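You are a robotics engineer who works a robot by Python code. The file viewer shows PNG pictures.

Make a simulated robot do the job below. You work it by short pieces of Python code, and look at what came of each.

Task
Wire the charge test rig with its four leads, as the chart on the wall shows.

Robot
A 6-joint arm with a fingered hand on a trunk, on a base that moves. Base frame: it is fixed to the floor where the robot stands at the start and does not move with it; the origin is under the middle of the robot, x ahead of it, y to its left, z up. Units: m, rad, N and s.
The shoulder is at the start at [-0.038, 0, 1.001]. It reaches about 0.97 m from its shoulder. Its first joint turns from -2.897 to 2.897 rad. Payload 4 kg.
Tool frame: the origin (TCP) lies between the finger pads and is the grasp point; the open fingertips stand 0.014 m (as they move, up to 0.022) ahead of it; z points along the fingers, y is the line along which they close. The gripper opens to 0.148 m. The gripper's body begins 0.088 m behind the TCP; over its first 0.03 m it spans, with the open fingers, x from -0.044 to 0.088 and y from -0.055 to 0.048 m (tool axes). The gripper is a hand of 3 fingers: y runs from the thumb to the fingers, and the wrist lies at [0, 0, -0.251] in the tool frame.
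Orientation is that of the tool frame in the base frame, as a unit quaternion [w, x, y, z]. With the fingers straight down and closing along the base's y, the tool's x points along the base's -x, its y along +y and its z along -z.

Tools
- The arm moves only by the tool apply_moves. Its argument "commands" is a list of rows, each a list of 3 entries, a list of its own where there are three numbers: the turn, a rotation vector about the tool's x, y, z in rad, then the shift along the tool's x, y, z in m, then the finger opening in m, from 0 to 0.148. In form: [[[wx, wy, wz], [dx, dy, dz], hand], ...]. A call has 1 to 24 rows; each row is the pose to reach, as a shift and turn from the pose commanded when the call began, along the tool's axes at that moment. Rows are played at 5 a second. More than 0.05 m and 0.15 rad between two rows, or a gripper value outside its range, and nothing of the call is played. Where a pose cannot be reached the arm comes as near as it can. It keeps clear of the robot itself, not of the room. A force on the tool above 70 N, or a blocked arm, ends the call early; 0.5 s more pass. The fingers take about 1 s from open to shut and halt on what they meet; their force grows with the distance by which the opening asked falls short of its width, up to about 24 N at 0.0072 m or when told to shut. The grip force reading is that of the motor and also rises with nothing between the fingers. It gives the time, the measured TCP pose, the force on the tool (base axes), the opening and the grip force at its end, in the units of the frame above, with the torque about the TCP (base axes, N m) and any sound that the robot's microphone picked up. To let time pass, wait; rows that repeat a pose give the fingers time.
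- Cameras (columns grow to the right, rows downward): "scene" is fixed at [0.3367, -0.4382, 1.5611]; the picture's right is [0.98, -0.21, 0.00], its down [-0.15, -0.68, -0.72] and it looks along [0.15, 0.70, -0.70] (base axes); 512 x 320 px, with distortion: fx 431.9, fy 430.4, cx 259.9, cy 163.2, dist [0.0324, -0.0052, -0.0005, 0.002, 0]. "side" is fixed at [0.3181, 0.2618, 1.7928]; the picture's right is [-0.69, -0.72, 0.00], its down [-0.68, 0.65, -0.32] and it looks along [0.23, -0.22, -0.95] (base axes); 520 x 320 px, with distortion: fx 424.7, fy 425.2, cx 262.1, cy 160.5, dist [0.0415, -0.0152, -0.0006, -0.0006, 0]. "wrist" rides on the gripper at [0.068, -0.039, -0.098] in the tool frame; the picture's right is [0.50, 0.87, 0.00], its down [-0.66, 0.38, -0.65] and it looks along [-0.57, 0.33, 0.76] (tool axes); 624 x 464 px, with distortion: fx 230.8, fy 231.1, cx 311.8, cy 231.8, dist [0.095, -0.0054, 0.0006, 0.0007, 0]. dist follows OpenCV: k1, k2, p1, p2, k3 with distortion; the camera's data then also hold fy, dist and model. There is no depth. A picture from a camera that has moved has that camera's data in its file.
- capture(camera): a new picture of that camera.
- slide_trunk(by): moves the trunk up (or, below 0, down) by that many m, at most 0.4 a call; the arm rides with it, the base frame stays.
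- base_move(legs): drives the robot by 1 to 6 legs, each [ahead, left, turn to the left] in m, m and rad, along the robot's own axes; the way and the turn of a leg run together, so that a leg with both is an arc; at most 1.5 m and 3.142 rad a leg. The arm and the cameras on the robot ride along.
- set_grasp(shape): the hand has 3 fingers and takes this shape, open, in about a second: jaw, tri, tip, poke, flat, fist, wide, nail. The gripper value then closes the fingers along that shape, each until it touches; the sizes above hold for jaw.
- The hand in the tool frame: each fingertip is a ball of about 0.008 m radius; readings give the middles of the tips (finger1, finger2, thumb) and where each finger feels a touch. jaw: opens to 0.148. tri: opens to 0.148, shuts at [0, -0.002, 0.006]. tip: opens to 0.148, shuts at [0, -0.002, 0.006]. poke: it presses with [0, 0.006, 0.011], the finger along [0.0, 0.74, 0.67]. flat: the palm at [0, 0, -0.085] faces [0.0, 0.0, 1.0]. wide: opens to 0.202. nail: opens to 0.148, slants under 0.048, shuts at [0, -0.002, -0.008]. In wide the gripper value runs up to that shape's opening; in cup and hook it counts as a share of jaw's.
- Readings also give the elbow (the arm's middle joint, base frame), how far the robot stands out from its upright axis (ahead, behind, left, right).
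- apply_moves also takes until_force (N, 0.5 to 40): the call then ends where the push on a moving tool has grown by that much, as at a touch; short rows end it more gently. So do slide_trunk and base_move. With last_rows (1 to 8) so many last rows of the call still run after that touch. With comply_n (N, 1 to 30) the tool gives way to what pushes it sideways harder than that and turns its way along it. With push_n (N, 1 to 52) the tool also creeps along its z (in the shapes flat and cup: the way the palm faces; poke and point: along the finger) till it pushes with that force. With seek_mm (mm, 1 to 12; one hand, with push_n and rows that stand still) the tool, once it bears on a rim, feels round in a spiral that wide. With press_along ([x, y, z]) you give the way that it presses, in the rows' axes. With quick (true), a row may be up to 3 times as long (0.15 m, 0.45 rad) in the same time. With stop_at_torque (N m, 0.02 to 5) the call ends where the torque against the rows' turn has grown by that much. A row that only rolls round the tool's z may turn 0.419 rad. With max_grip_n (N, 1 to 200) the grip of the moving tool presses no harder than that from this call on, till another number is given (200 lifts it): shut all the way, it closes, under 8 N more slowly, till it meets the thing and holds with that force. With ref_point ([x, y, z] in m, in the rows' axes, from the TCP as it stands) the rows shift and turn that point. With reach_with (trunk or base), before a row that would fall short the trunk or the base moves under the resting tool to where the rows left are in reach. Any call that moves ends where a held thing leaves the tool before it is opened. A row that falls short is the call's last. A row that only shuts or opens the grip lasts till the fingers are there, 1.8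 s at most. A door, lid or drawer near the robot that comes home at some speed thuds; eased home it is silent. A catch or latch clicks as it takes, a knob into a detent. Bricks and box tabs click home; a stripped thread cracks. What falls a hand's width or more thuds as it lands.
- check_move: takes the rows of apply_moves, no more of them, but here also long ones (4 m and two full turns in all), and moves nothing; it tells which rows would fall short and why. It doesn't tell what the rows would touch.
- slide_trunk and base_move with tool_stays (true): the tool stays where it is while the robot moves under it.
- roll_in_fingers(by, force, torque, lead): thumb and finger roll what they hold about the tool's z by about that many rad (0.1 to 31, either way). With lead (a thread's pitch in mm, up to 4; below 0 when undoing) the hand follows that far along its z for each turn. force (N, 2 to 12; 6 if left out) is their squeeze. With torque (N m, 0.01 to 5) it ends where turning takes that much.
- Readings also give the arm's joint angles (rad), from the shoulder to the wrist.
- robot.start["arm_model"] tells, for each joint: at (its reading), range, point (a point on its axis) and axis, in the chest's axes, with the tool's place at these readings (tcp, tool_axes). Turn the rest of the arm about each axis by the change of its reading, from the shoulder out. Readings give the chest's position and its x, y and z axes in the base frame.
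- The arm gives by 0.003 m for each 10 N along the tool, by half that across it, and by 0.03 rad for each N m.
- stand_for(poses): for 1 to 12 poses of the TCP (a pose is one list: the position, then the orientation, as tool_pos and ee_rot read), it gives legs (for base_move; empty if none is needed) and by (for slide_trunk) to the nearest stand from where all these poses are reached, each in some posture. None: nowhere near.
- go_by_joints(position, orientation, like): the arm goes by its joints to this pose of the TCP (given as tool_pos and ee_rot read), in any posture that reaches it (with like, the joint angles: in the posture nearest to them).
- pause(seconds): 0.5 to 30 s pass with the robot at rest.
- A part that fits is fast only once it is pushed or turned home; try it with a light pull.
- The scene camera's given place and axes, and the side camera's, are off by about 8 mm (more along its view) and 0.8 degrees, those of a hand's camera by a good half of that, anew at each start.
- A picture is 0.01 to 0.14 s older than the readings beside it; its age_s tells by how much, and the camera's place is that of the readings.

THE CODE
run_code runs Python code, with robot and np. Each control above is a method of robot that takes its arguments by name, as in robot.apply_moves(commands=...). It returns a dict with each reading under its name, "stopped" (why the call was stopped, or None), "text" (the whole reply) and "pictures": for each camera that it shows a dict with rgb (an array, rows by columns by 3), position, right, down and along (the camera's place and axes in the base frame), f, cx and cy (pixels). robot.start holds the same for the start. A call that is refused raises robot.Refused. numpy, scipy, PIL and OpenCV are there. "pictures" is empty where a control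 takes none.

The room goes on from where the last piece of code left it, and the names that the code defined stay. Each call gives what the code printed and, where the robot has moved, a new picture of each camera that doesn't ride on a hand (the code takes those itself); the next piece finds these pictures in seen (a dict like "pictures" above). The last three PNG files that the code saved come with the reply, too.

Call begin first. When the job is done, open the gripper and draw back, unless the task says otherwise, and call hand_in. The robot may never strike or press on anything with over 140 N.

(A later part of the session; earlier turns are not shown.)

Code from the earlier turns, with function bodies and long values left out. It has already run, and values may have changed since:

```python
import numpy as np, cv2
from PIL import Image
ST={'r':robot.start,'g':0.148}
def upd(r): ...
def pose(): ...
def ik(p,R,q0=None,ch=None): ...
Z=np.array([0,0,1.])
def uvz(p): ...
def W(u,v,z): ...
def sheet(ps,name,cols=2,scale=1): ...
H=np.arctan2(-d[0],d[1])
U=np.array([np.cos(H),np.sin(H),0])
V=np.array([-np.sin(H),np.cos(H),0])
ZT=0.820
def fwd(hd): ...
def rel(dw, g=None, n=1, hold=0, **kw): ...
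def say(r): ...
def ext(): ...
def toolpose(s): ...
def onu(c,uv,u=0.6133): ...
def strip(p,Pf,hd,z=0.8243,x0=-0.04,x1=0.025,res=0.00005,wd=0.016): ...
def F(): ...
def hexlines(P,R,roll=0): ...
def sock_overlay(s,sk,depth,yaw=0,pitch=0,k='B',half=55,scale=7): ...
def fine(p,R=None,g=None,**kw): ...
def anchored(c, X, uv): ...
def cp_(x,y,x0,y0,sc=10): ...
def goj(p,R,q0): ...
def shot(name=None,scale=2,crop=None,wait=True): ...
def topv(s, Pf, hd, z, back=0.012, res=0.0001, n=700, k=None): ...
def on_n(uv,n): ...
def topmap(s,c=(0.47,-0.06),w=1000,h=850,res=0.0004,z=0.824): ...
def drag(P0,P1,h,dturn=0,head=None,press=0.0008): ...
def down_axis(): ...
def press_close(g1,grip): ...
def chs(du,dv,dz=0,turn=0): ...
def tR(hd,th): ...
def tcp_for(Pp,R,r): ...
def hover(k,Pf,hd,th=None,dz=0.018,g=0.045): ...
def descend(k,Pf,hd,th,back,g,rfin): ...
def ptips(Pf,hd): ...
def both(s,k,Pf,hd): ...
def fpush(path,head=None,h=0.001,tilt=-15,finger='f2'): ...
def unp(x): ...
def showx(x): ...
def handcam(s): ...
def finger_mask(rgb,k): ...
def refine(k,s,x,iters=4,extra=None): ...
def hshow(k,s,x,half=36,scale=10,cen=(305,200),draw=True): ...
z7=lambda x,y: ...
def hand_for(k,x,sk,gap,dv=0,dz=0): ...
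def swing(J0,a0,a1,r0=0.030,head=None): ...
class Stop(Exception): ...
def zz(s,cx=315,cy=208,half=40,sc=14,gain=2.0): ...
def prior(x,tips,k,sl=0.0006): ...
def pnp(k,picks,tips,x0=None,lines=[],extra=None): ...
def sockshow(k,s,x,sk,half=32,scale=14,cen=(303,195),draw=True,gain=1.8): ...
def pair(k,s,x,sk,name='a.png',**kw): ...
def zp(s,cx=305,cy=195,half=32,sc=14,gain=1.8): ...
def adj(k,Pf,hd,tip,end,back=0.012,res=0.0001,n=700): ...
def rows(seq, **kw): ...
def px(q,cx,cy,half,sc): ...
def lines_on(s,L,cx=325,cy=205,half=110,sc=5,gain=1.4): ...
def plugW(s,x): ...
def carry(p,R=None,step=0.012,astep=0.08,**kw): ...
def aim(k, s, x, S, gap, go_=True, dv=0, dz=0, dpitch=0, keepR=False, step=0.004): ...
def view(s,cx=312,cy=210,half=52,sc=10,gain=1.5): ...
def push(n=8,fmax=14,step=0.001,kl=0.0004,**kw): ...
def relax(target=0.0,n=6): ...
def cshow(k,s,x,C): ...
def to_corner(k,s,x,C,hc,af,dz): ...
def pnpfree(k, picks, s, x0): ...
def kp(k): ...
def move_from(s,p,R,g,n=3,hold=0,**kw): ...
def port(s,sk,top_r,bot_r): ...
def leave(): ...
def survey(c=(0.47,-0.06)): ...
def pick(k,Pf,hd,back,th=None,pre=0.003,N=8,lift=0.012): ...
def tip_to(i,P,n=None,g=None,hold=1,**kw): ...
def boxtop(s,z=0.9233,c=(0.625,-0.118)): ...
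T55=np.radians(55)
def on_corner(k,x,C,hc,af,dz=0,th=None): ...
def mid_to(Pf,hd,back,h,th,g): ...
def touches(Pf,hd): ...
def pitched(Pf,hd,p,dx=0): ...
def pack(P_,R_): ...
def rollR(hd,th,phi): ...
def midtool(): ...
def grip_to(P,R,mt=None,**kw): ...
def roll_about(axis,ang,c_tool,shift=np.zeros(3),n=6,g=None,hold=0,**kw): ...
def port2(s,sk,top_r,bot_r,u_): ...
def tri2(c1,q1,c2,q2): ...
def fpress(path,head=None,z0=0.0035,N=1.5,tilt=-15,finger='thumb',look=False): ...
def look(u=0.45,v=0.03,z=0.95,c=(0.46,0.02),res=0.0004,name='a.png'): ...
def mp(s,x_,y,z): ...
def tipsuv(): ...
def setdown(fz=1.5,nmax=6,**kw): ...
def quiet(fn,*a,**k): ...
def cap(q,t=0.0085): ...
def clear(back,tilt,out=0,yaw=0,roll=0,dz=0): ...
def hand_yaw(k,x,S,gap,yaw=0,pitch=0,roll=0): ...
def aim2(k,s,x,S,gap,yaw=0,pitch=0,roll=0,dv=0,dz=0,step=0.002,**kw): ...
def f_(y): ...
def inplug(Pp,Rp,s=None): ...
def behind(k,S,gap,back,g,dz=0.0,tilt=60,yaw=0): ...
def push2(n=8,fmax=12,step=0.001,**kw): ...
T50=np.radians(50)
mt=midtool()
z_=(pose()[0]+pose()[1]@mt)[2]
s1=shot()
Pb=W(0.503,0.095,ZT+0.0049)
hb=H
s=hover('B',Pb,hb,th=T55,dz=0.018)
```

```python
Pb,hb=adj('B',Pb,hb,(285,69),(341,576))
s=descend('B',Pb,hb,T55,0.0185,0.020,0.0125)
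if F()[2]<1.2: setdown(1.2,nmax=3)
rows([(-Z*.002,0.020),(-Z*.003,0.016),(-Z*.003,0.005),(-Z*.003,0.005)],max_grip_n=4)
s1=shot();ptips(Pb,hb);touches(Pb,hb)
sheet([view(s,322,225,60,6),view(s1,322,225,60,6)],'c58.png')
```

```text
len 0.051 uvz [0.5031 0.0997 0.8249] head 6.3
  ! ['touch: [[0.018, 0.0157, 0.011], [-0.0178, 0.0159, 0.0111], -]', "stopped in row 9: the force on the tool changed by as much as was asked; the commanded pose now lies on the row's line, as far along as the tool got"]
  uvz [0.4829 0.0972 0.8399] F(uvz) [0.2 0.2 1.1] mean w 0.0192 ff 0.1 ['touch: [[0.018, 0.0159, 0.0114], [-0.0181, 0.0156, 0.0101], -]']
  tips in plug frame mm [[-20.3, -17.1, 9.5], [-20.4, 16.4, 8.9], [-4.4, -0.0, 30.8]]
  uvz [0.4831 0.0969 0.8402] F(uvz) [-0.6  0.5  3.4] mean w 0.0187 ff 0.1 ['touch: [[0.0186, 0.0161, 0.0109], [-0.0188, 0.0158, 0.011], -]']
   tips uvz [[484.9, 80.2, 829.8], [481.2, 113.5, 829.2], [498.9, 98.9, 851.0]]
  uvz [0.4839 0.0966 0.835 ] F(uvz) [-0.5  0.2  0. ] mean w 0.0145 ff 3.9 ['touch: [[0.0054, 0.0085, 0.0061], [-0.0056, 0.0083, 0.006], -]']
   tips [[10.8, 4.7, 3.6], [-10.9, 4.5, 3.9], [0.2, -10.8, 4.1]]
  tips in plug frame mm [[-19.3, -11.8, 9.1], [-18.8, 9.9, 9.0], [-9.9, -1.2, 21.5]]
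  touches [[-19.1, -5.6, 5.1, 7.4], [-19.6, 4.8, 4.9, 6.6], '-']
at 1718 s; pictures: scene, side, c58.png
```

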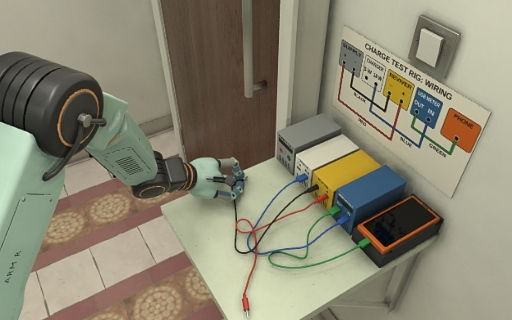

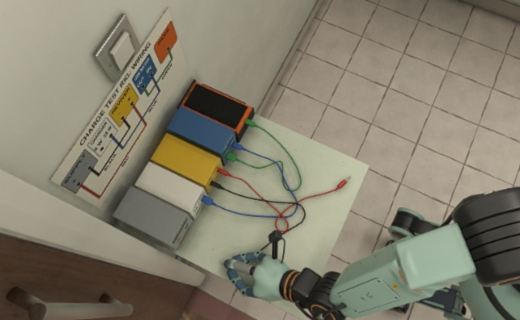

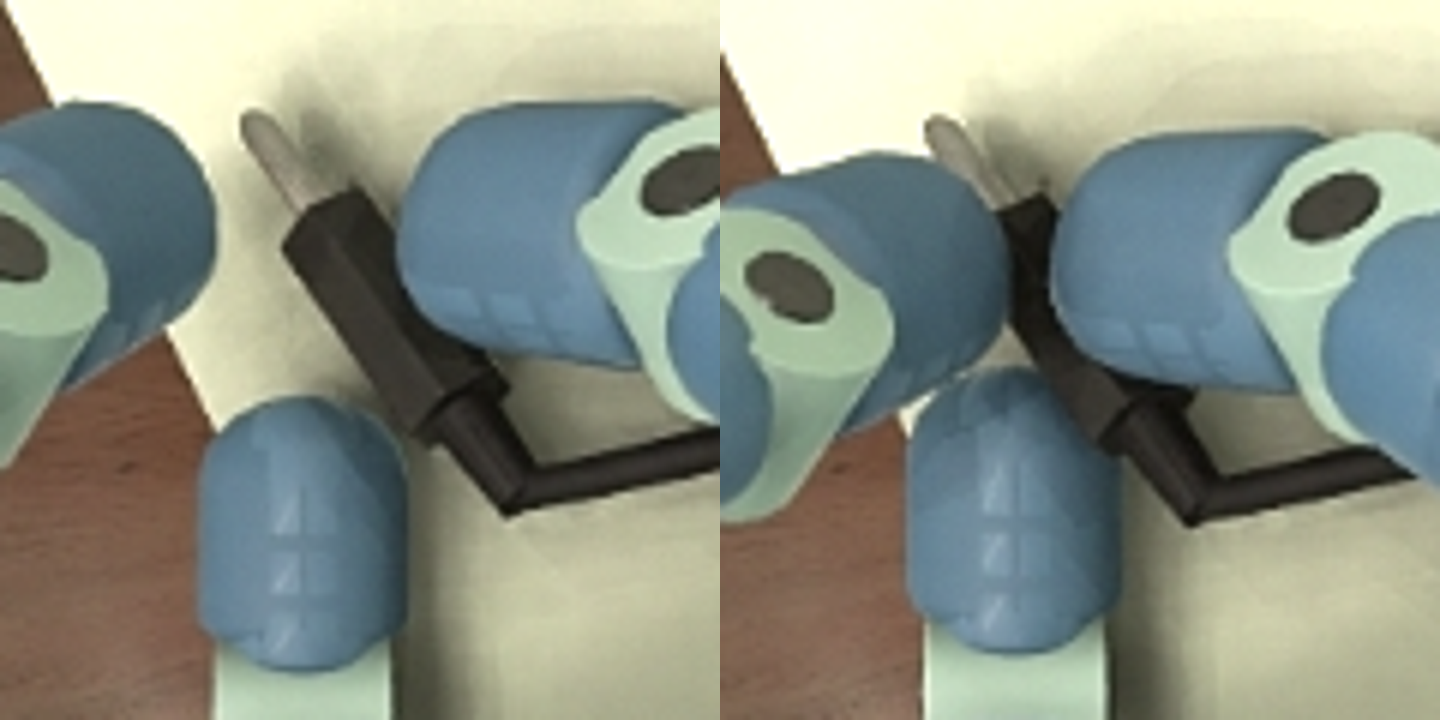

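```python
mt=midtool();hh=H
rel(Z*0.001,hold=1)
z_=(pose()[0]+pose()[1]@mt)[2];print(z_)
grip_to(W(0.485,0.1235,z_),tR(hh,T55),mt,step=0.003)
s=shot();say(ST['r']);tipsuv()
Pe=W(0.504,0.1235,ZT+0.0049)
sheet([topv(s,Pe,H,ZT,k='B'),topv(s,Pe,H,ZT+0.0049,k='B')],'c59.png')
```

```text
uvz [0.4838 0.0968 0.8358] F(uvz) [-0.3  0.4 -0.7]  w 0.0137 ff 4.4 ['touch: [[0.0039, 0.008, 0.0062], [-0.0046, 0.0085, 0.0062], -]']
0.8298789235309879
  uvz [0.4839 0.1223 0.8367] F(uvz) [-0.1 -0.1 -0. ] mean w 0.0085 ff 3.9 ['touch: [[0.0047, 0.0056, 0.0057], [-0.0032, 0.007, 0.0065], -]']
   tips uvz [[485.6, 112.7, 831.3], [484.4, 132.0, 831.3], [492.4, 121.9, 841.5]]
at 1723 s; pictures: scene, side, c59.png
```

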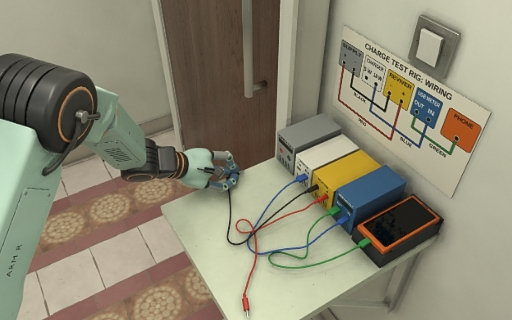

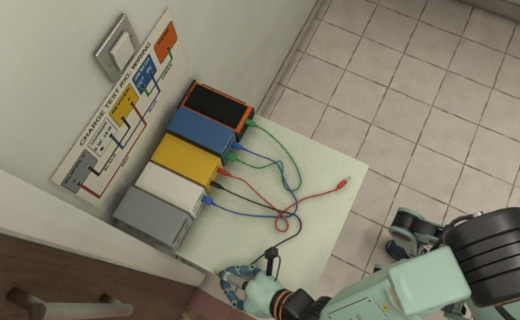

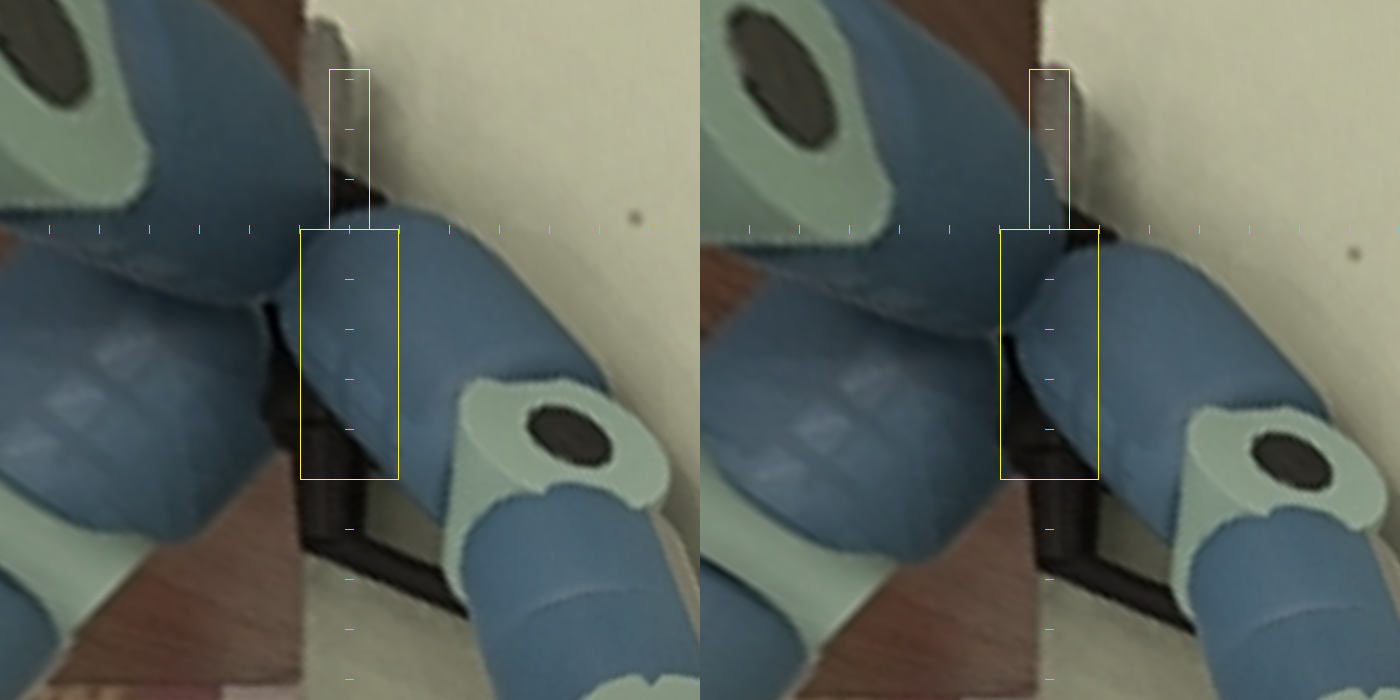

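```python
rel(V*0.0024,n=2,hold=2)
setdown(1.2)
rel(-Z*0.0006,hold=4,max_grip_n=2.5)
setdown(3.0,nmax=4)
s=shot()
f1p=np.array(ST['r']['fingertips'])[0]
roll_about(fwd(hh),np.radians(-12),f1p,shift=-Z*0.0002,n=5,hold=2)
s1=shot()
sheet([topv(s,Pe,H,ZT,k='B'),view(s1,312,205,70,5,gain=1.3)],'c60.png')
```

```text
uvz [0.4848 0.1264 0.8355] F(uvz) [-0.3 -0.4  0.9] mean w 0.0084 ff 3.9 ['touch: [[0.0036, 0.0045, 0.0064], [-0.0039, 0.0052, 0.0062], -]']
  uvz [0.4846 0.127  0.8347] F(uvz) [ 0.  -0.2  2.1] mean w 0.0084 ff 4.2 ['touch: [[0.004, 0.0046, 0.006], [-0.0042, 0.0054, 0.006], -]']
   tips uvz [[486.3, 117.4, 829.3], [485.5, 136.7, 829.4], [493.1, 126.6, 839.5]]
  uvz [0.4849 0.1258 0.8377] F(uvz) [-0.7  0.1  4. ] mean w 0.0043 ff 0.0 ['touch: [[0.005, 0.0071, 0.0073], [-0.0056, 0.0073, 0.0076], -]']
  uvz [0.486  0.1272 0.8368] F(uvz) [-0.1 -0.7  7.6] mean w 0.0048 ff 0.1 ['touch: [[0.0064, 0.0067, 0.0075], [-0.0053, 0.0074, 0.0083], -]']
   tips uvz [[488.4, 116.2, 829.8], [488.2, 136.4, 829.4], [496.7, 126.8, 841.7]]
  uvz [0.4846 0.128  0.8361] F(uvz) [ 0.5  1.9 12. ] mean w 0.0042 ff 0.0 ['touch: [[0.0051, 0.0072, 0.0074], [-0.0047, 0.0057, 0.0089], -]']
   tips uvz [[486.8, 116.0, 830.8], [488.1, 135.1, 827.9], [495.3, 128.6, 840.9]]
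at 1731 s; pictures: scene, side, c60.png
```

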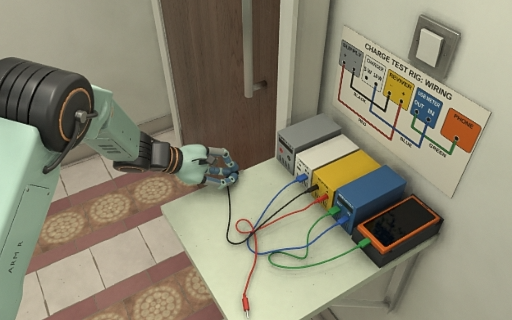

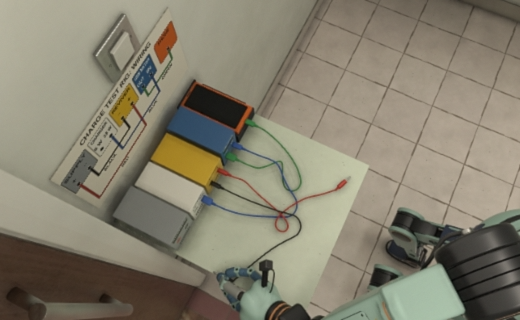

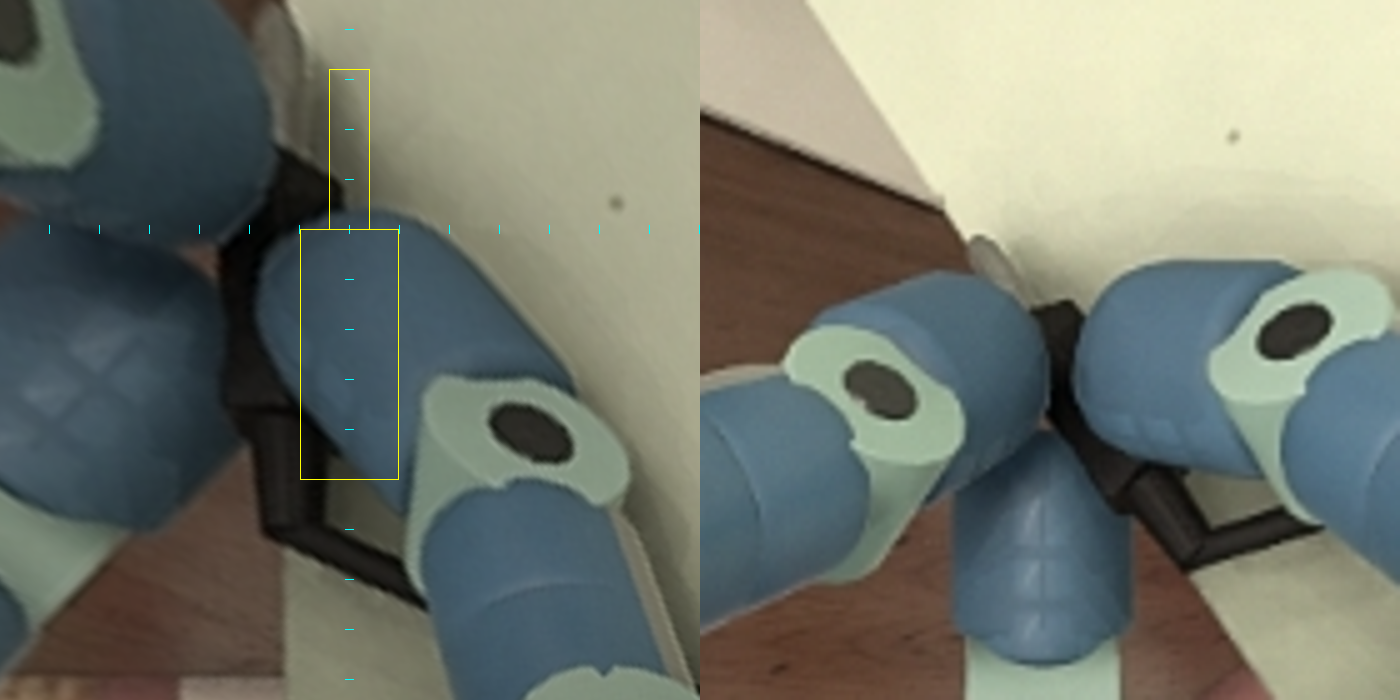

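```python
rel(Z*0.0025,n=2,hold=2)
rows([(Z*0.001,0.011),(Z*0.002,0.015),(Z*0.002,0.015),(Z*0.002,0.015)])
s=shot();say(ST['r']);tipsuv()
sheet([topv(s,Pe,H,ZT,k='B'),topv(s,Pe,H,ZT+0.0049,k='B')],'c61.png')
```

```text
uvz [0.4838 0.1286 0.837 ] F(uvz) [ 1.7  2.1 10.6] mean w 0.0048 ff 0.1 ['touch: [[0.0042, 0.0087, 0.0072], [-0.0053, 0.0087, 0.0076], -]']
  uvz [0.4837 0.1282 0.836 ] F(uvz) [-0.4  2.7  2.4] mean w 0.0148 ff 0.1 ['touch: [[0.0042, 0.0125, 0.0122], [-0.0057, 0.0138, 0.0067], -]']
   tips [[8.0, 9.4, 3.3], [-11.9, 14.3, 5.9], [-0.2, -16.0, 6.9]]
  uvz [0.484  0.1277 0.8358] F(uvz) [-0.5  2.4  1.4] mean w 0.0139 ff 0.1 ['touch: [[0.012, 0.0112, 0.0164], [-0.0056, 0.0108, 0.0124], -]']
   tips uvz [[485.1, 110.5, 828.1], [484.5, 135.5, 825.7], [498.8, 129.9, 844.7]]
at 1734 s; pictures: scene, side, c61.png
```

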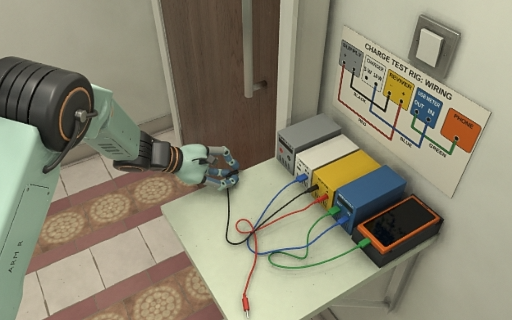

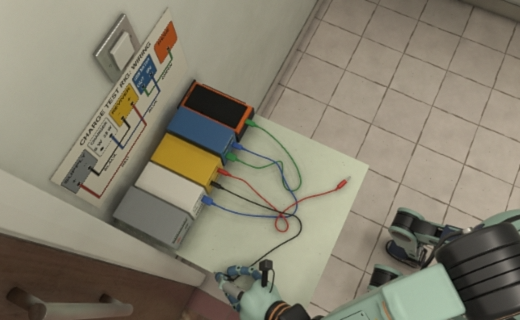

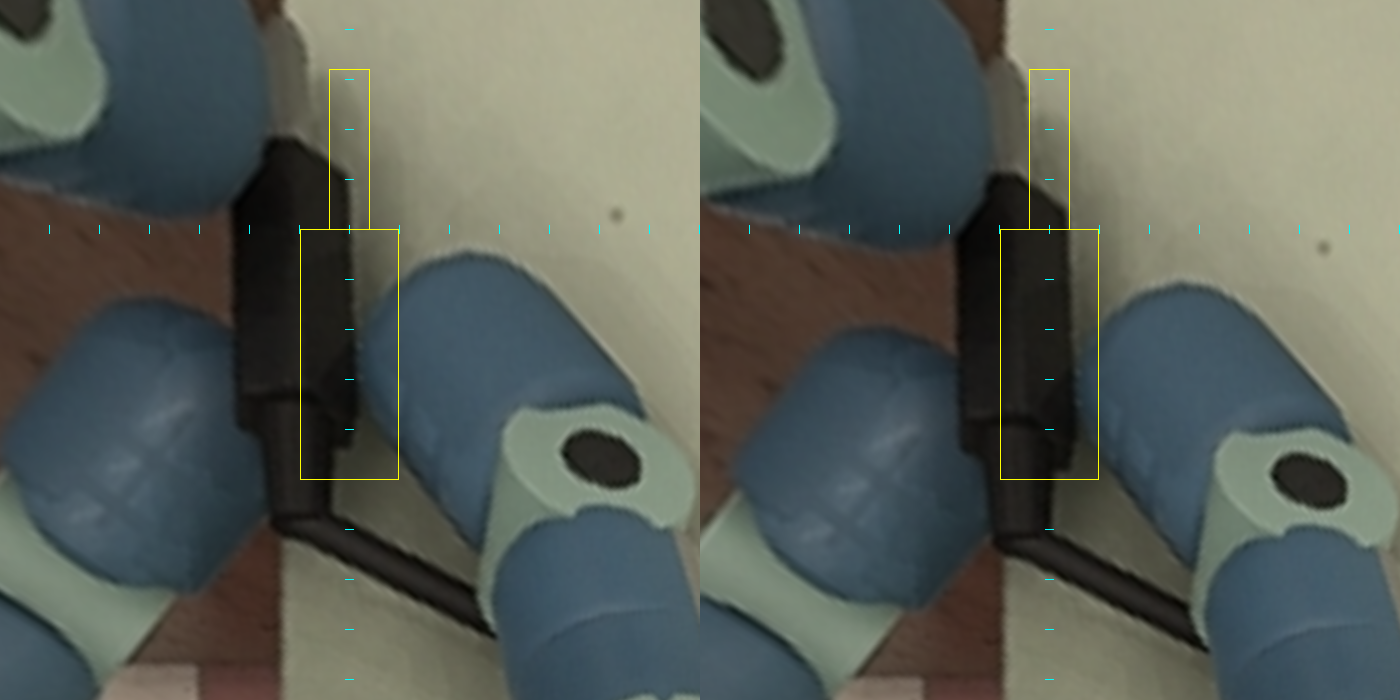

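```python
rel(V*0.0035+Z*0.0008,n=3,hold=2);tipsuv()
f1p=np.array(ST['r']['fingertips'])[0]
roll_about(fwd(hh),np.radians(-14),f1p,shift=V*0.0008,n=5,hold=2)
s=shot();say(ST['r']);tipsuv()
sheet([topv(s,Pe,H,ZT+0.0049,k='B'),view(s,312,205,70,5,gain=1.3)],'c62.png')
```

```text
uvz [0.4844 0.1313 0.8372] F(uvz) [-0.1  0.2  0.4] mean w 0.0153 ff 0.1 []
   tips uvz [[485.0, 116.3, 830.5], [484.9, 142.8, 825.0], [499.3, 133.4, 846.1]]
  uvz [0.4838 0.1338 0.8331] F(uvz) [-0.   0.5  0. ] mean w 0.0151 ff 0.1 []
   tips uvz [[485.0, 117.4, 830.2], [484.6, 141.7, 818.6], [498.7, 138.0, 841.2]]
  uvz [0.4839 0.1338 0.8329] F(uvz) [-0.3  0.3  0. ] mean w 0.0151 ff 0.0 []
   tips uvz [[485.1, 117.4, 830.0], [484.6, 141.7, 818.4], [498.8, 138.0, 840.9]]
at 1737 s; pictures: scene, side, c62.png
```

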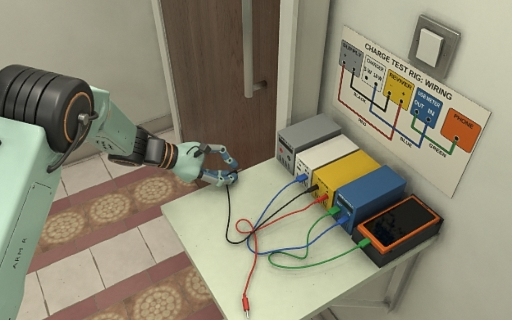

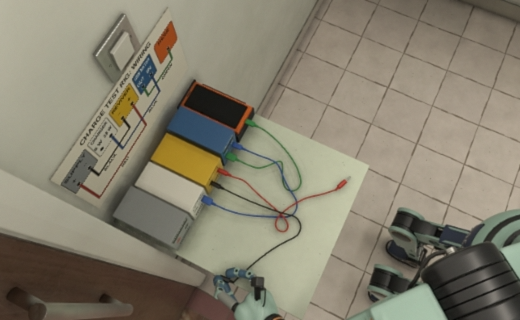

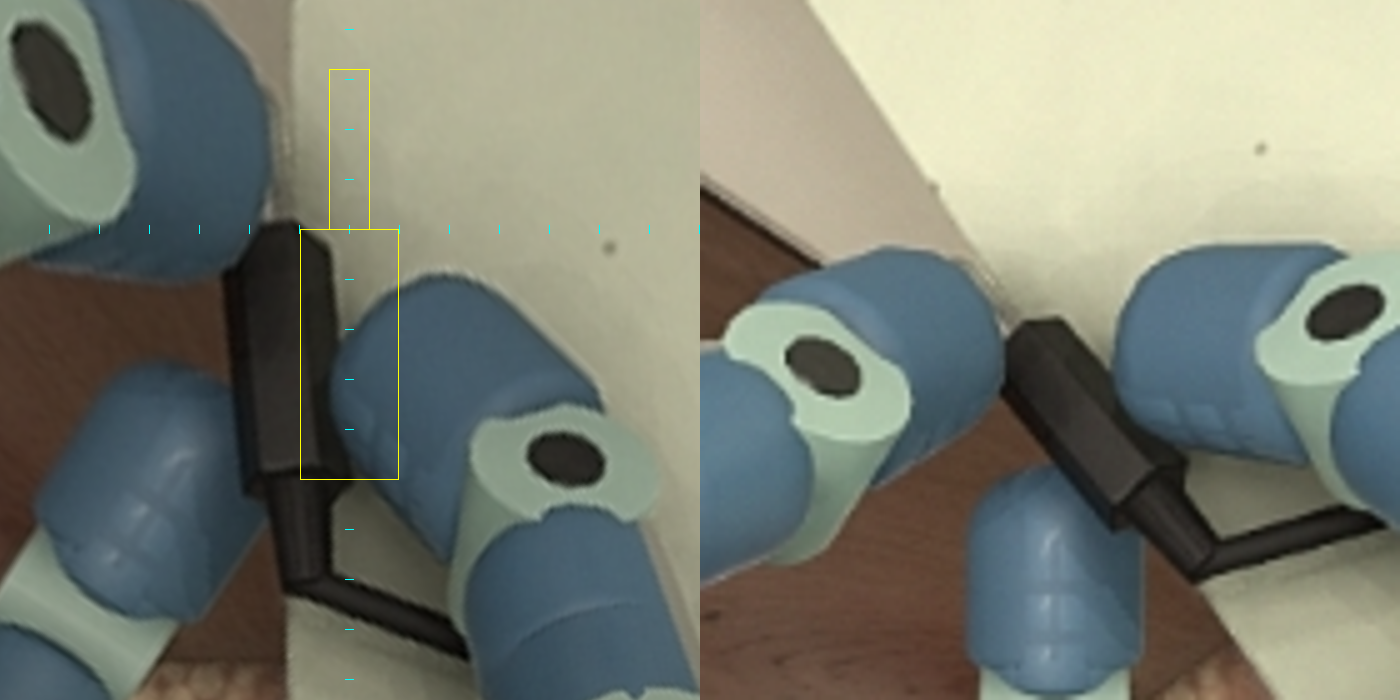

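```python
rows([(-Z*0.0005,0.011),(-Z*0.001-V*0.0005,0.001),(-Z*0.001-V*0.0005,0.001),(-Z*0.001-V*0.0005,0.001)],max_grip_n=6)
s1=shot();tipsuv()
sheet([topv(s1,Pe,H,ZT+0.0049,k='B'),view(s1,312,205,70,5,gain=1.3)],'c63.png')
```

```text
uvz [0.4852 0.1329 0.8314] F(uvz) [-0.2  0.3 -0.2] mean w 0.013 ff 6.3 ['touch: [[0.0048, 0.0048, 0.0044], [-0.0053, 0.0043, 0.005], [-0.0005, -0.0051, 0.0079]]']
   tips [[10.7, 5.3, 4.1], [-11.3, 4.9, 5.1], [0.8, -10.2, 3.7]]
   tips uvz [[485.6, 120.3, 830.0], [486.5, 140.1, 820.2], [494.1, 134.9, 837.3]]
at 1739 s; pictures: scene, side, c63.png
```

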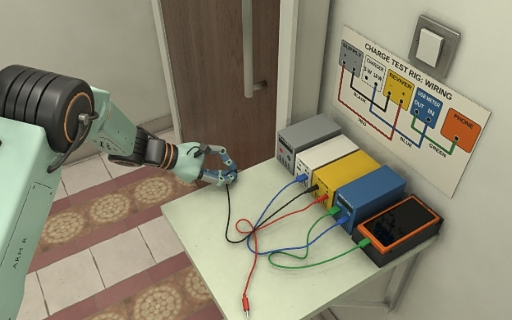

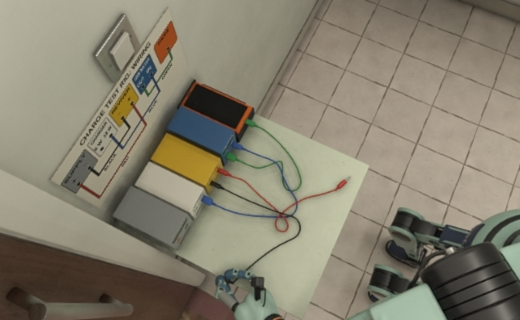

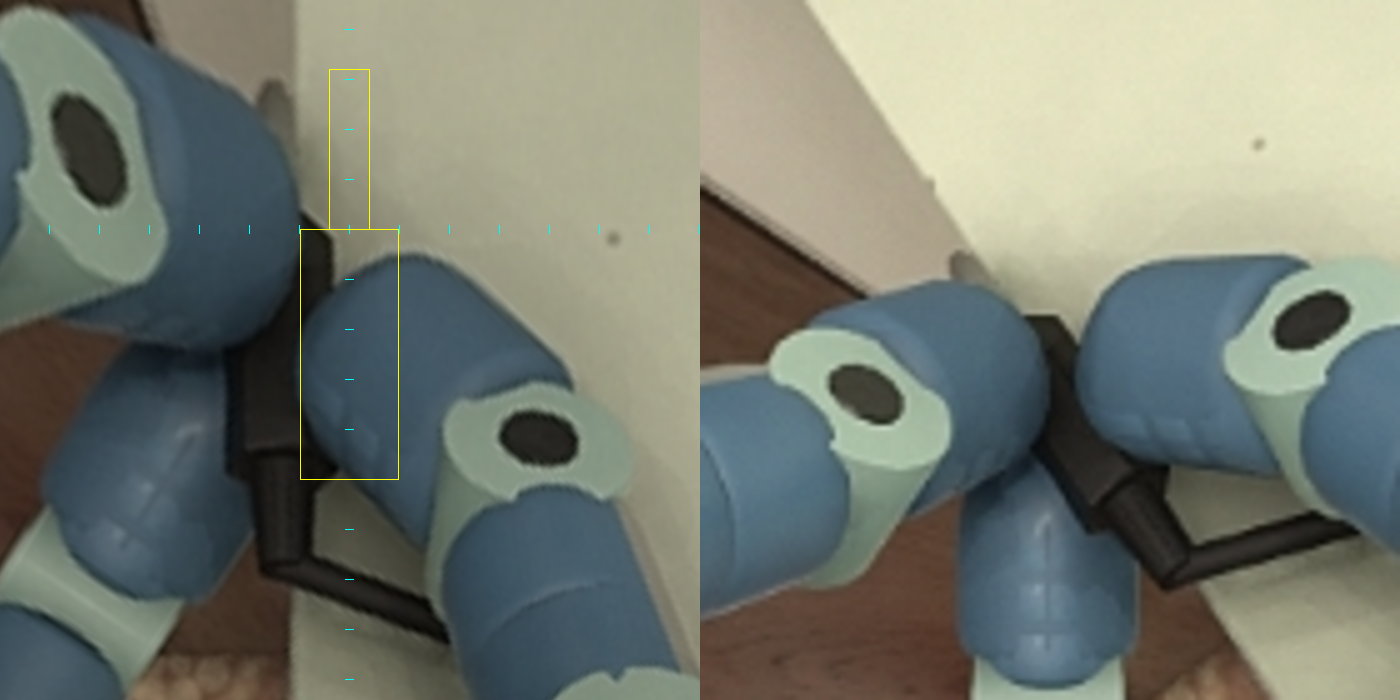

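```python
rel(Z*0.016,n=6,hold=1,max_grip_n=9)
rel(-V*0.03,n=6,hold=1)
mt=midtool()
grip_to(W(0.49,0.085,0.846),tR(H,np.radians(60)),mt,step=0.004,astep=0.06)
upd(robot.pause(seconds=1.5))
s=shot();say(ST['r'])
Image.fromarray(view(s,312,210,52,10,gain=1.5)).save('c64.png')
```

```text
uvz [0.4849 0.1345 0.8478] F(uvz) [0.3 0.1 0.1]  w 0.013 ff 9.5 ['touch: [[0.0056, 0.0051, 0.0041], [-0.005, 0.0042, 0.0044], [-0.0005, -0.0051, 0.0075]]']
  uvz [0.4851 0.1028 0.8476] F(uvz) [ 0.4 -0.   0.2]  w 0.013 ff 9.2 ['touch: [[0.005, 0.0049, 0.0038], [-0.0057, 0.0049, 0.0042], [0.0, -0.004, 0.0072]]']
  uvz [0.4884 0.0843 0.8519] F(uvz) [ 0.1 -0.4  0.2] mean w 0.0131 ff 8.9 ['touch: [[0.0045, 0.0046, 0.0042], [-0.0049, 0.0047, 0.003], [0.0002, -0.0042, 0.0073]]']
at 1747 s; pictures: scene, side, c64.png
```

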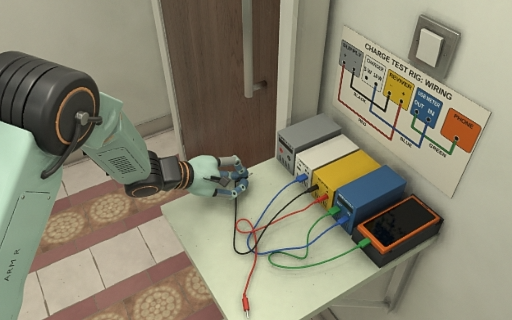

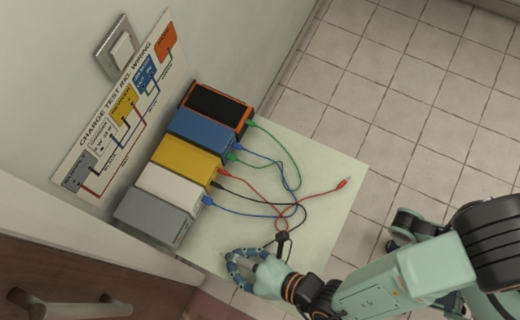

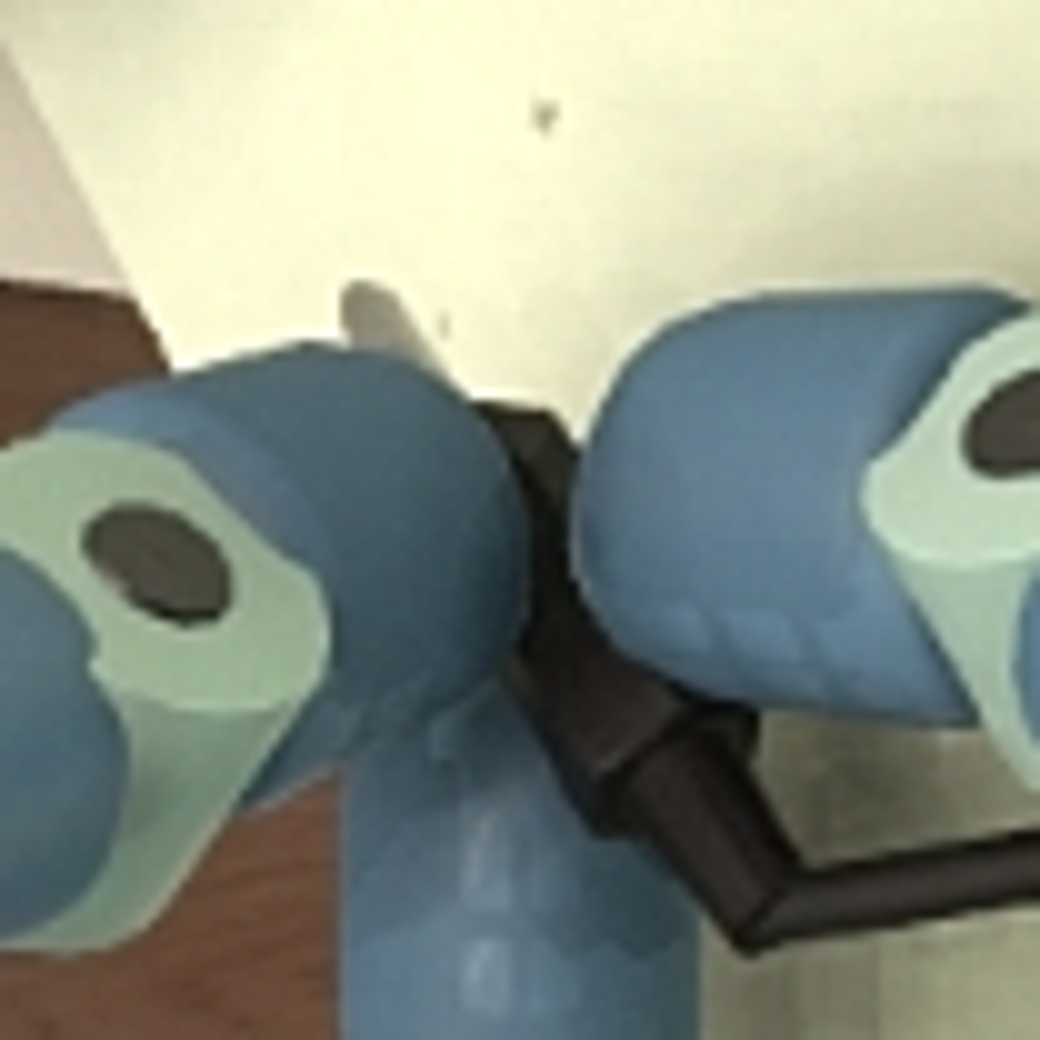

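```python
x=pnp('B',{'tip':view.f(358,289),'end':view.f(773,912)},s['tips'])
pS,RS=hand_for('B',x,'S-',0.02);print(uvz(pS),np.degrees(np.arccos(-RS[2,2])),ik(pS,RS))
carry(pS-U*0.035+Z*0.003,RS,step=0.006,astep=0.06)
carry(pS,RS,step=0.005)
s=shot();say(ST['r'])
pair('B',s,x,'S-',name='c65.png',half=60,scale=6,cen=(305,200),gain=1.3)
```

```text
plug in hand: front face fwd/left/up mm [ 16.5   1.2 -10.7] yaw,pitch,roll deg [  5.1 -17.5   0. ]
  res [ 0.  -0.1  0.   0.1  0.1  1.  -0.8  0. ]
  sd [0.5 0.5 0.9 0.8 0.9 0.1]
[0.5584 0.068  0.8702] 62.446491236296666 (array([-0.597 ,  0.6091,  0.    ,  1.8198, -2.1415,  0.7846, -0.5655]), 9.54065811456063e-11)
  uvz [0.5579 0.0671 0.8709] F(uvz) [ 0.5 -0.1 -0.1] mean w 0.0137 ff 9.3 ['touch: [[0.0048, 0.0051, 0.0032], [-0.0045, 0.005, 0.0047], [-0.0008, -0.0037, 0.0078]]']
  tip rel socket mm [-20.6  -2.4   0.7] yaw,-pitch,roll [-0.1 -0.1  0. ]
  tip rel socket mm [-20.6  -2.4   0.7] yaw,-pitch,roll [-0.1 -0.1  0. ]
at 1751 s; pictures: scene, side, c65.png
```

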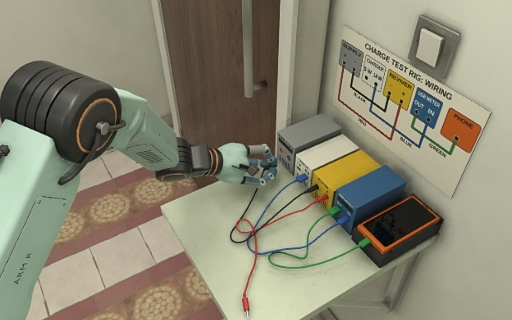

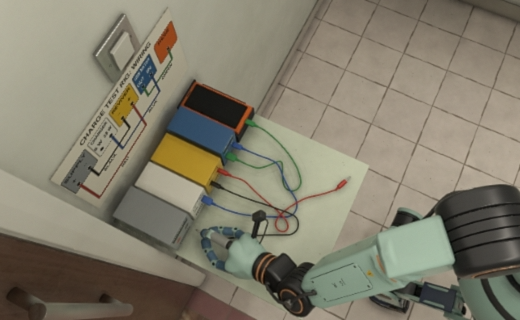

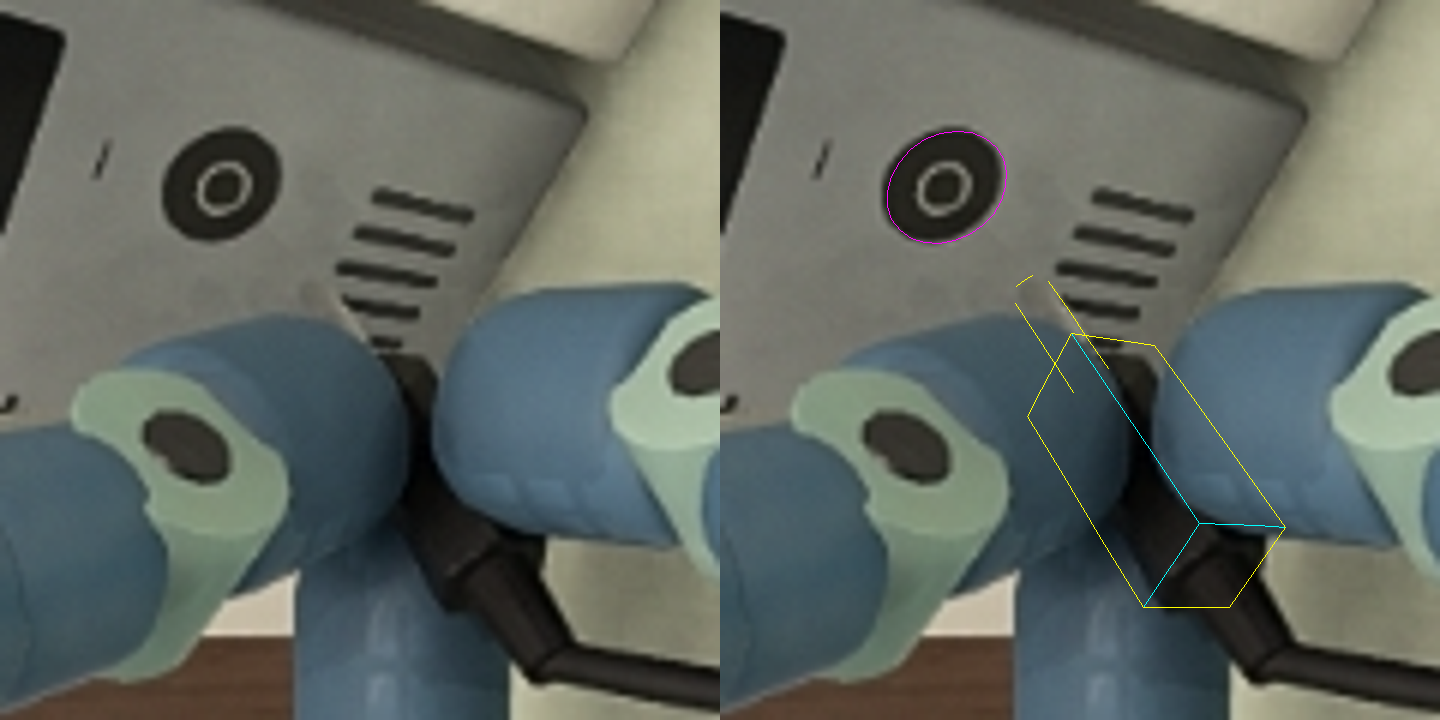

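```python
c=toolpose(s)[0];S=onu(c,sockshow.f(223,188),0.6133);print(uvz(S))
x=pnp('B',{'tip':sockshow.f(310,286),'end':sockshow.f(555,660)},s['tips'],x0=x)
aim2('B',s,x,S,0.003,step=0.003)
s=shot()
pair('B',s,x,'S-',name='c66.png',half=36,scale=10,cen=(303,195),gain=1.5)
```

```text
[0.6133 0.0677 0.8656]
  plug in hand: front face fwd/left/up mm [ 16.1   1.6 -11.3] yaw,pitch,roll deg [  5.  -17.9   0. ]
  res [ 0.  -0.1  0.   0.1  0.1  1.  -0.8  0. ]
  sd [0.5 0.5 0.9 0.8 0.9 0.1]
  shift mm [17.6  1.8  0.6] tilt 62.8
  uvz [0.5745 0.0696 0.8703] F(uvz) [-0.1 -0.2  0.2] mean w 0.0138 ff 8.9 ['touch: [[0.0047, 0.006, 0.004], [-0.0047, 0.005, 0.0037], [-0.0011, -0.003, 0.0074]]']
  tip rel socket mm [-4.2  1.4 -0. ] yaw,-pitch,roll [ 0.3 -0.2 -0.2]
  tip rel socket mm [-4.2  1.4 -0. ] yaw,-pitch,roll [ 0.3 -0.2 -0.2]
at 1753 s; pictures: scene, side, c66.png
```

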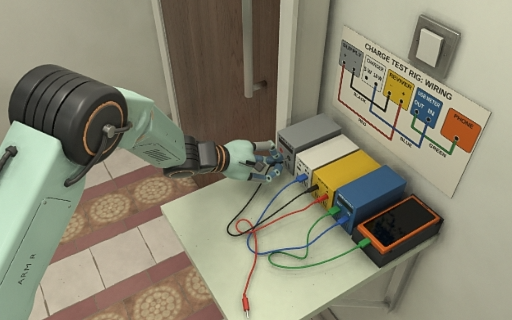

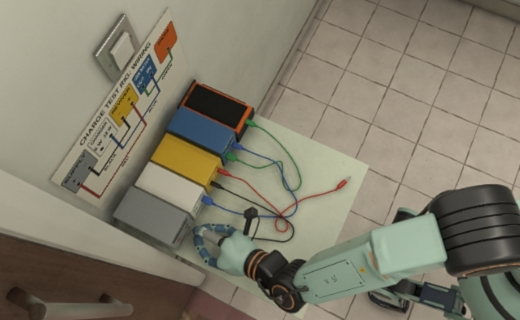

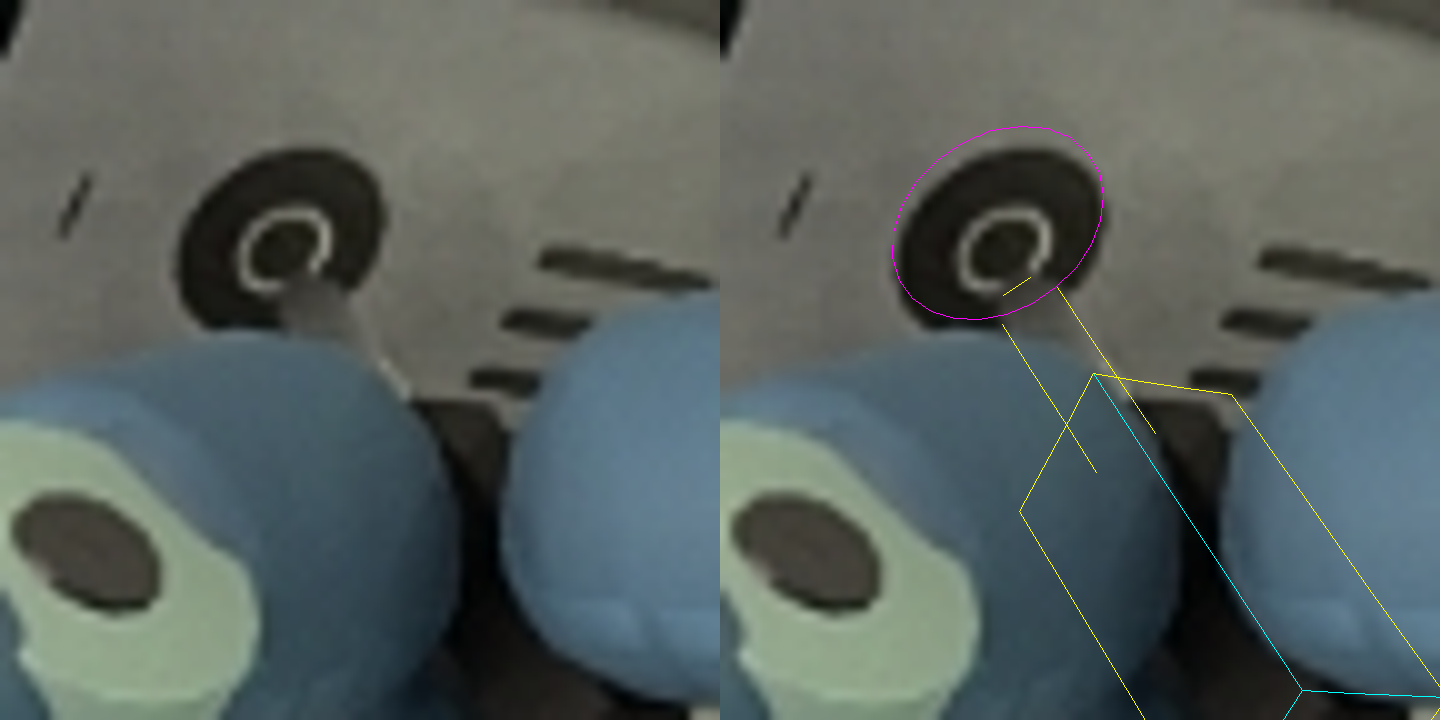

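```python
c=toolpose(s)[0];S=onu(c,sockshow.f(285,250),0.6133);print(uvz(S))
Pp,Rp=plugW(s,x);tip=Pp+Rp[:,0]*0.016;print('tip rel',uvz(tip-S)*1000)
e=uvz(S-tip)
rel(V*e[1]+Z*e[2]+U*0.002,n=2,hold=2)
for i in range(7):
    rel(U*0.001,hold=2)
    if F()[0]<-2.5: break
s=shot()
Image.fromarray(view(s,312,205,40,12,gain=1.6)).save('c67.png')
```

```text
[0.6133 0.0692 0.8638]
tip rel [-4.2201 -0.1289  1.1198]
  uvz [0.5775 0.0693 0.8697] F(uvz) [-0.2 -0.2  0.2] mean w 0.0137 ff 8.7 ['touch: [[0.005, 0.0062, 0.0045], [-0.005, 0.0053, 0.0035], [-0.0001, -0.0028, 0.0069]]']
  uvz [0.5768 0.069  0.8691] F(uvz) [ 0.1 -0.  -0.2] mean w 0.0138 ff 8.6 ['touch: [[0.0048, 0.0055, 0.0042], [-0.0048, 0.0058, 0.004], [-0.0002, -0.003, 0.0072]]']
  uvz [0.5782 0.0689 0.8696] F(uvz) [-0.1  0.1  0.2] mean w 0.0139 ff 8.9 ['touch: [[0.0041, 0.0065, 0.0035], [-0.005, 0.0048, 0.0048], [0.0002, -0.0033, 0.0069]]']
  uvz [0.5792 0.0683 0.8693] F(uvz) [-0.2  0.1  0.1] mean w 0.014 ff 8.5 ['touch: [[0.0049, 0.0058, 0.0037], [-0.0051, 0.0051, 0.0037], [-0.0005, -0.0022, 0.0068]]']
  uvz [0.5813 0.069  0.8694] F(uvz) [ 0.1  0.1 -0.2] mean w 0.0135 ff 9.2 ['touch: [[0.0057, 0.0055, 0.004], [-0.005, 0.0053, 0.004], [0.0, -0.0026, 0.0078]]']
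  uvz [0.5828 0.07   0.8685] F(uvz) [-0.3 -0.2  0.1] mean w 0.0136 ff 9.0 ['touch: [[0.0051, 0.0062, 0.0039], [-0.0048, 0.0052, 0.0039], [-0.0001, -0.0037, 0.0059]]']
  uvz [0.5821 0.0691 0.8692] F(uvz) [-1.   0.2 -0.2] mean w 0.0136 ff 8.7 ['touch: [[0.005, 0.0059, 0.0034], [-0.0042, 0.0057, 0.0042], [-0.0014, -0.0042, 0.0075]]']
  uvz [0.5832 0.0691 0.8703] F(uvz) [-2.4  0.3  0.4] mean w 0.0135 ff 9.1 ['touch: [[0.0046, 0.0054, 0.0037], [-0.0048, 0.0047, 0.0037], [0.0, -0.0026, 0.0067]]']
at 1761 s; pictures: scene, side, c67.png
```

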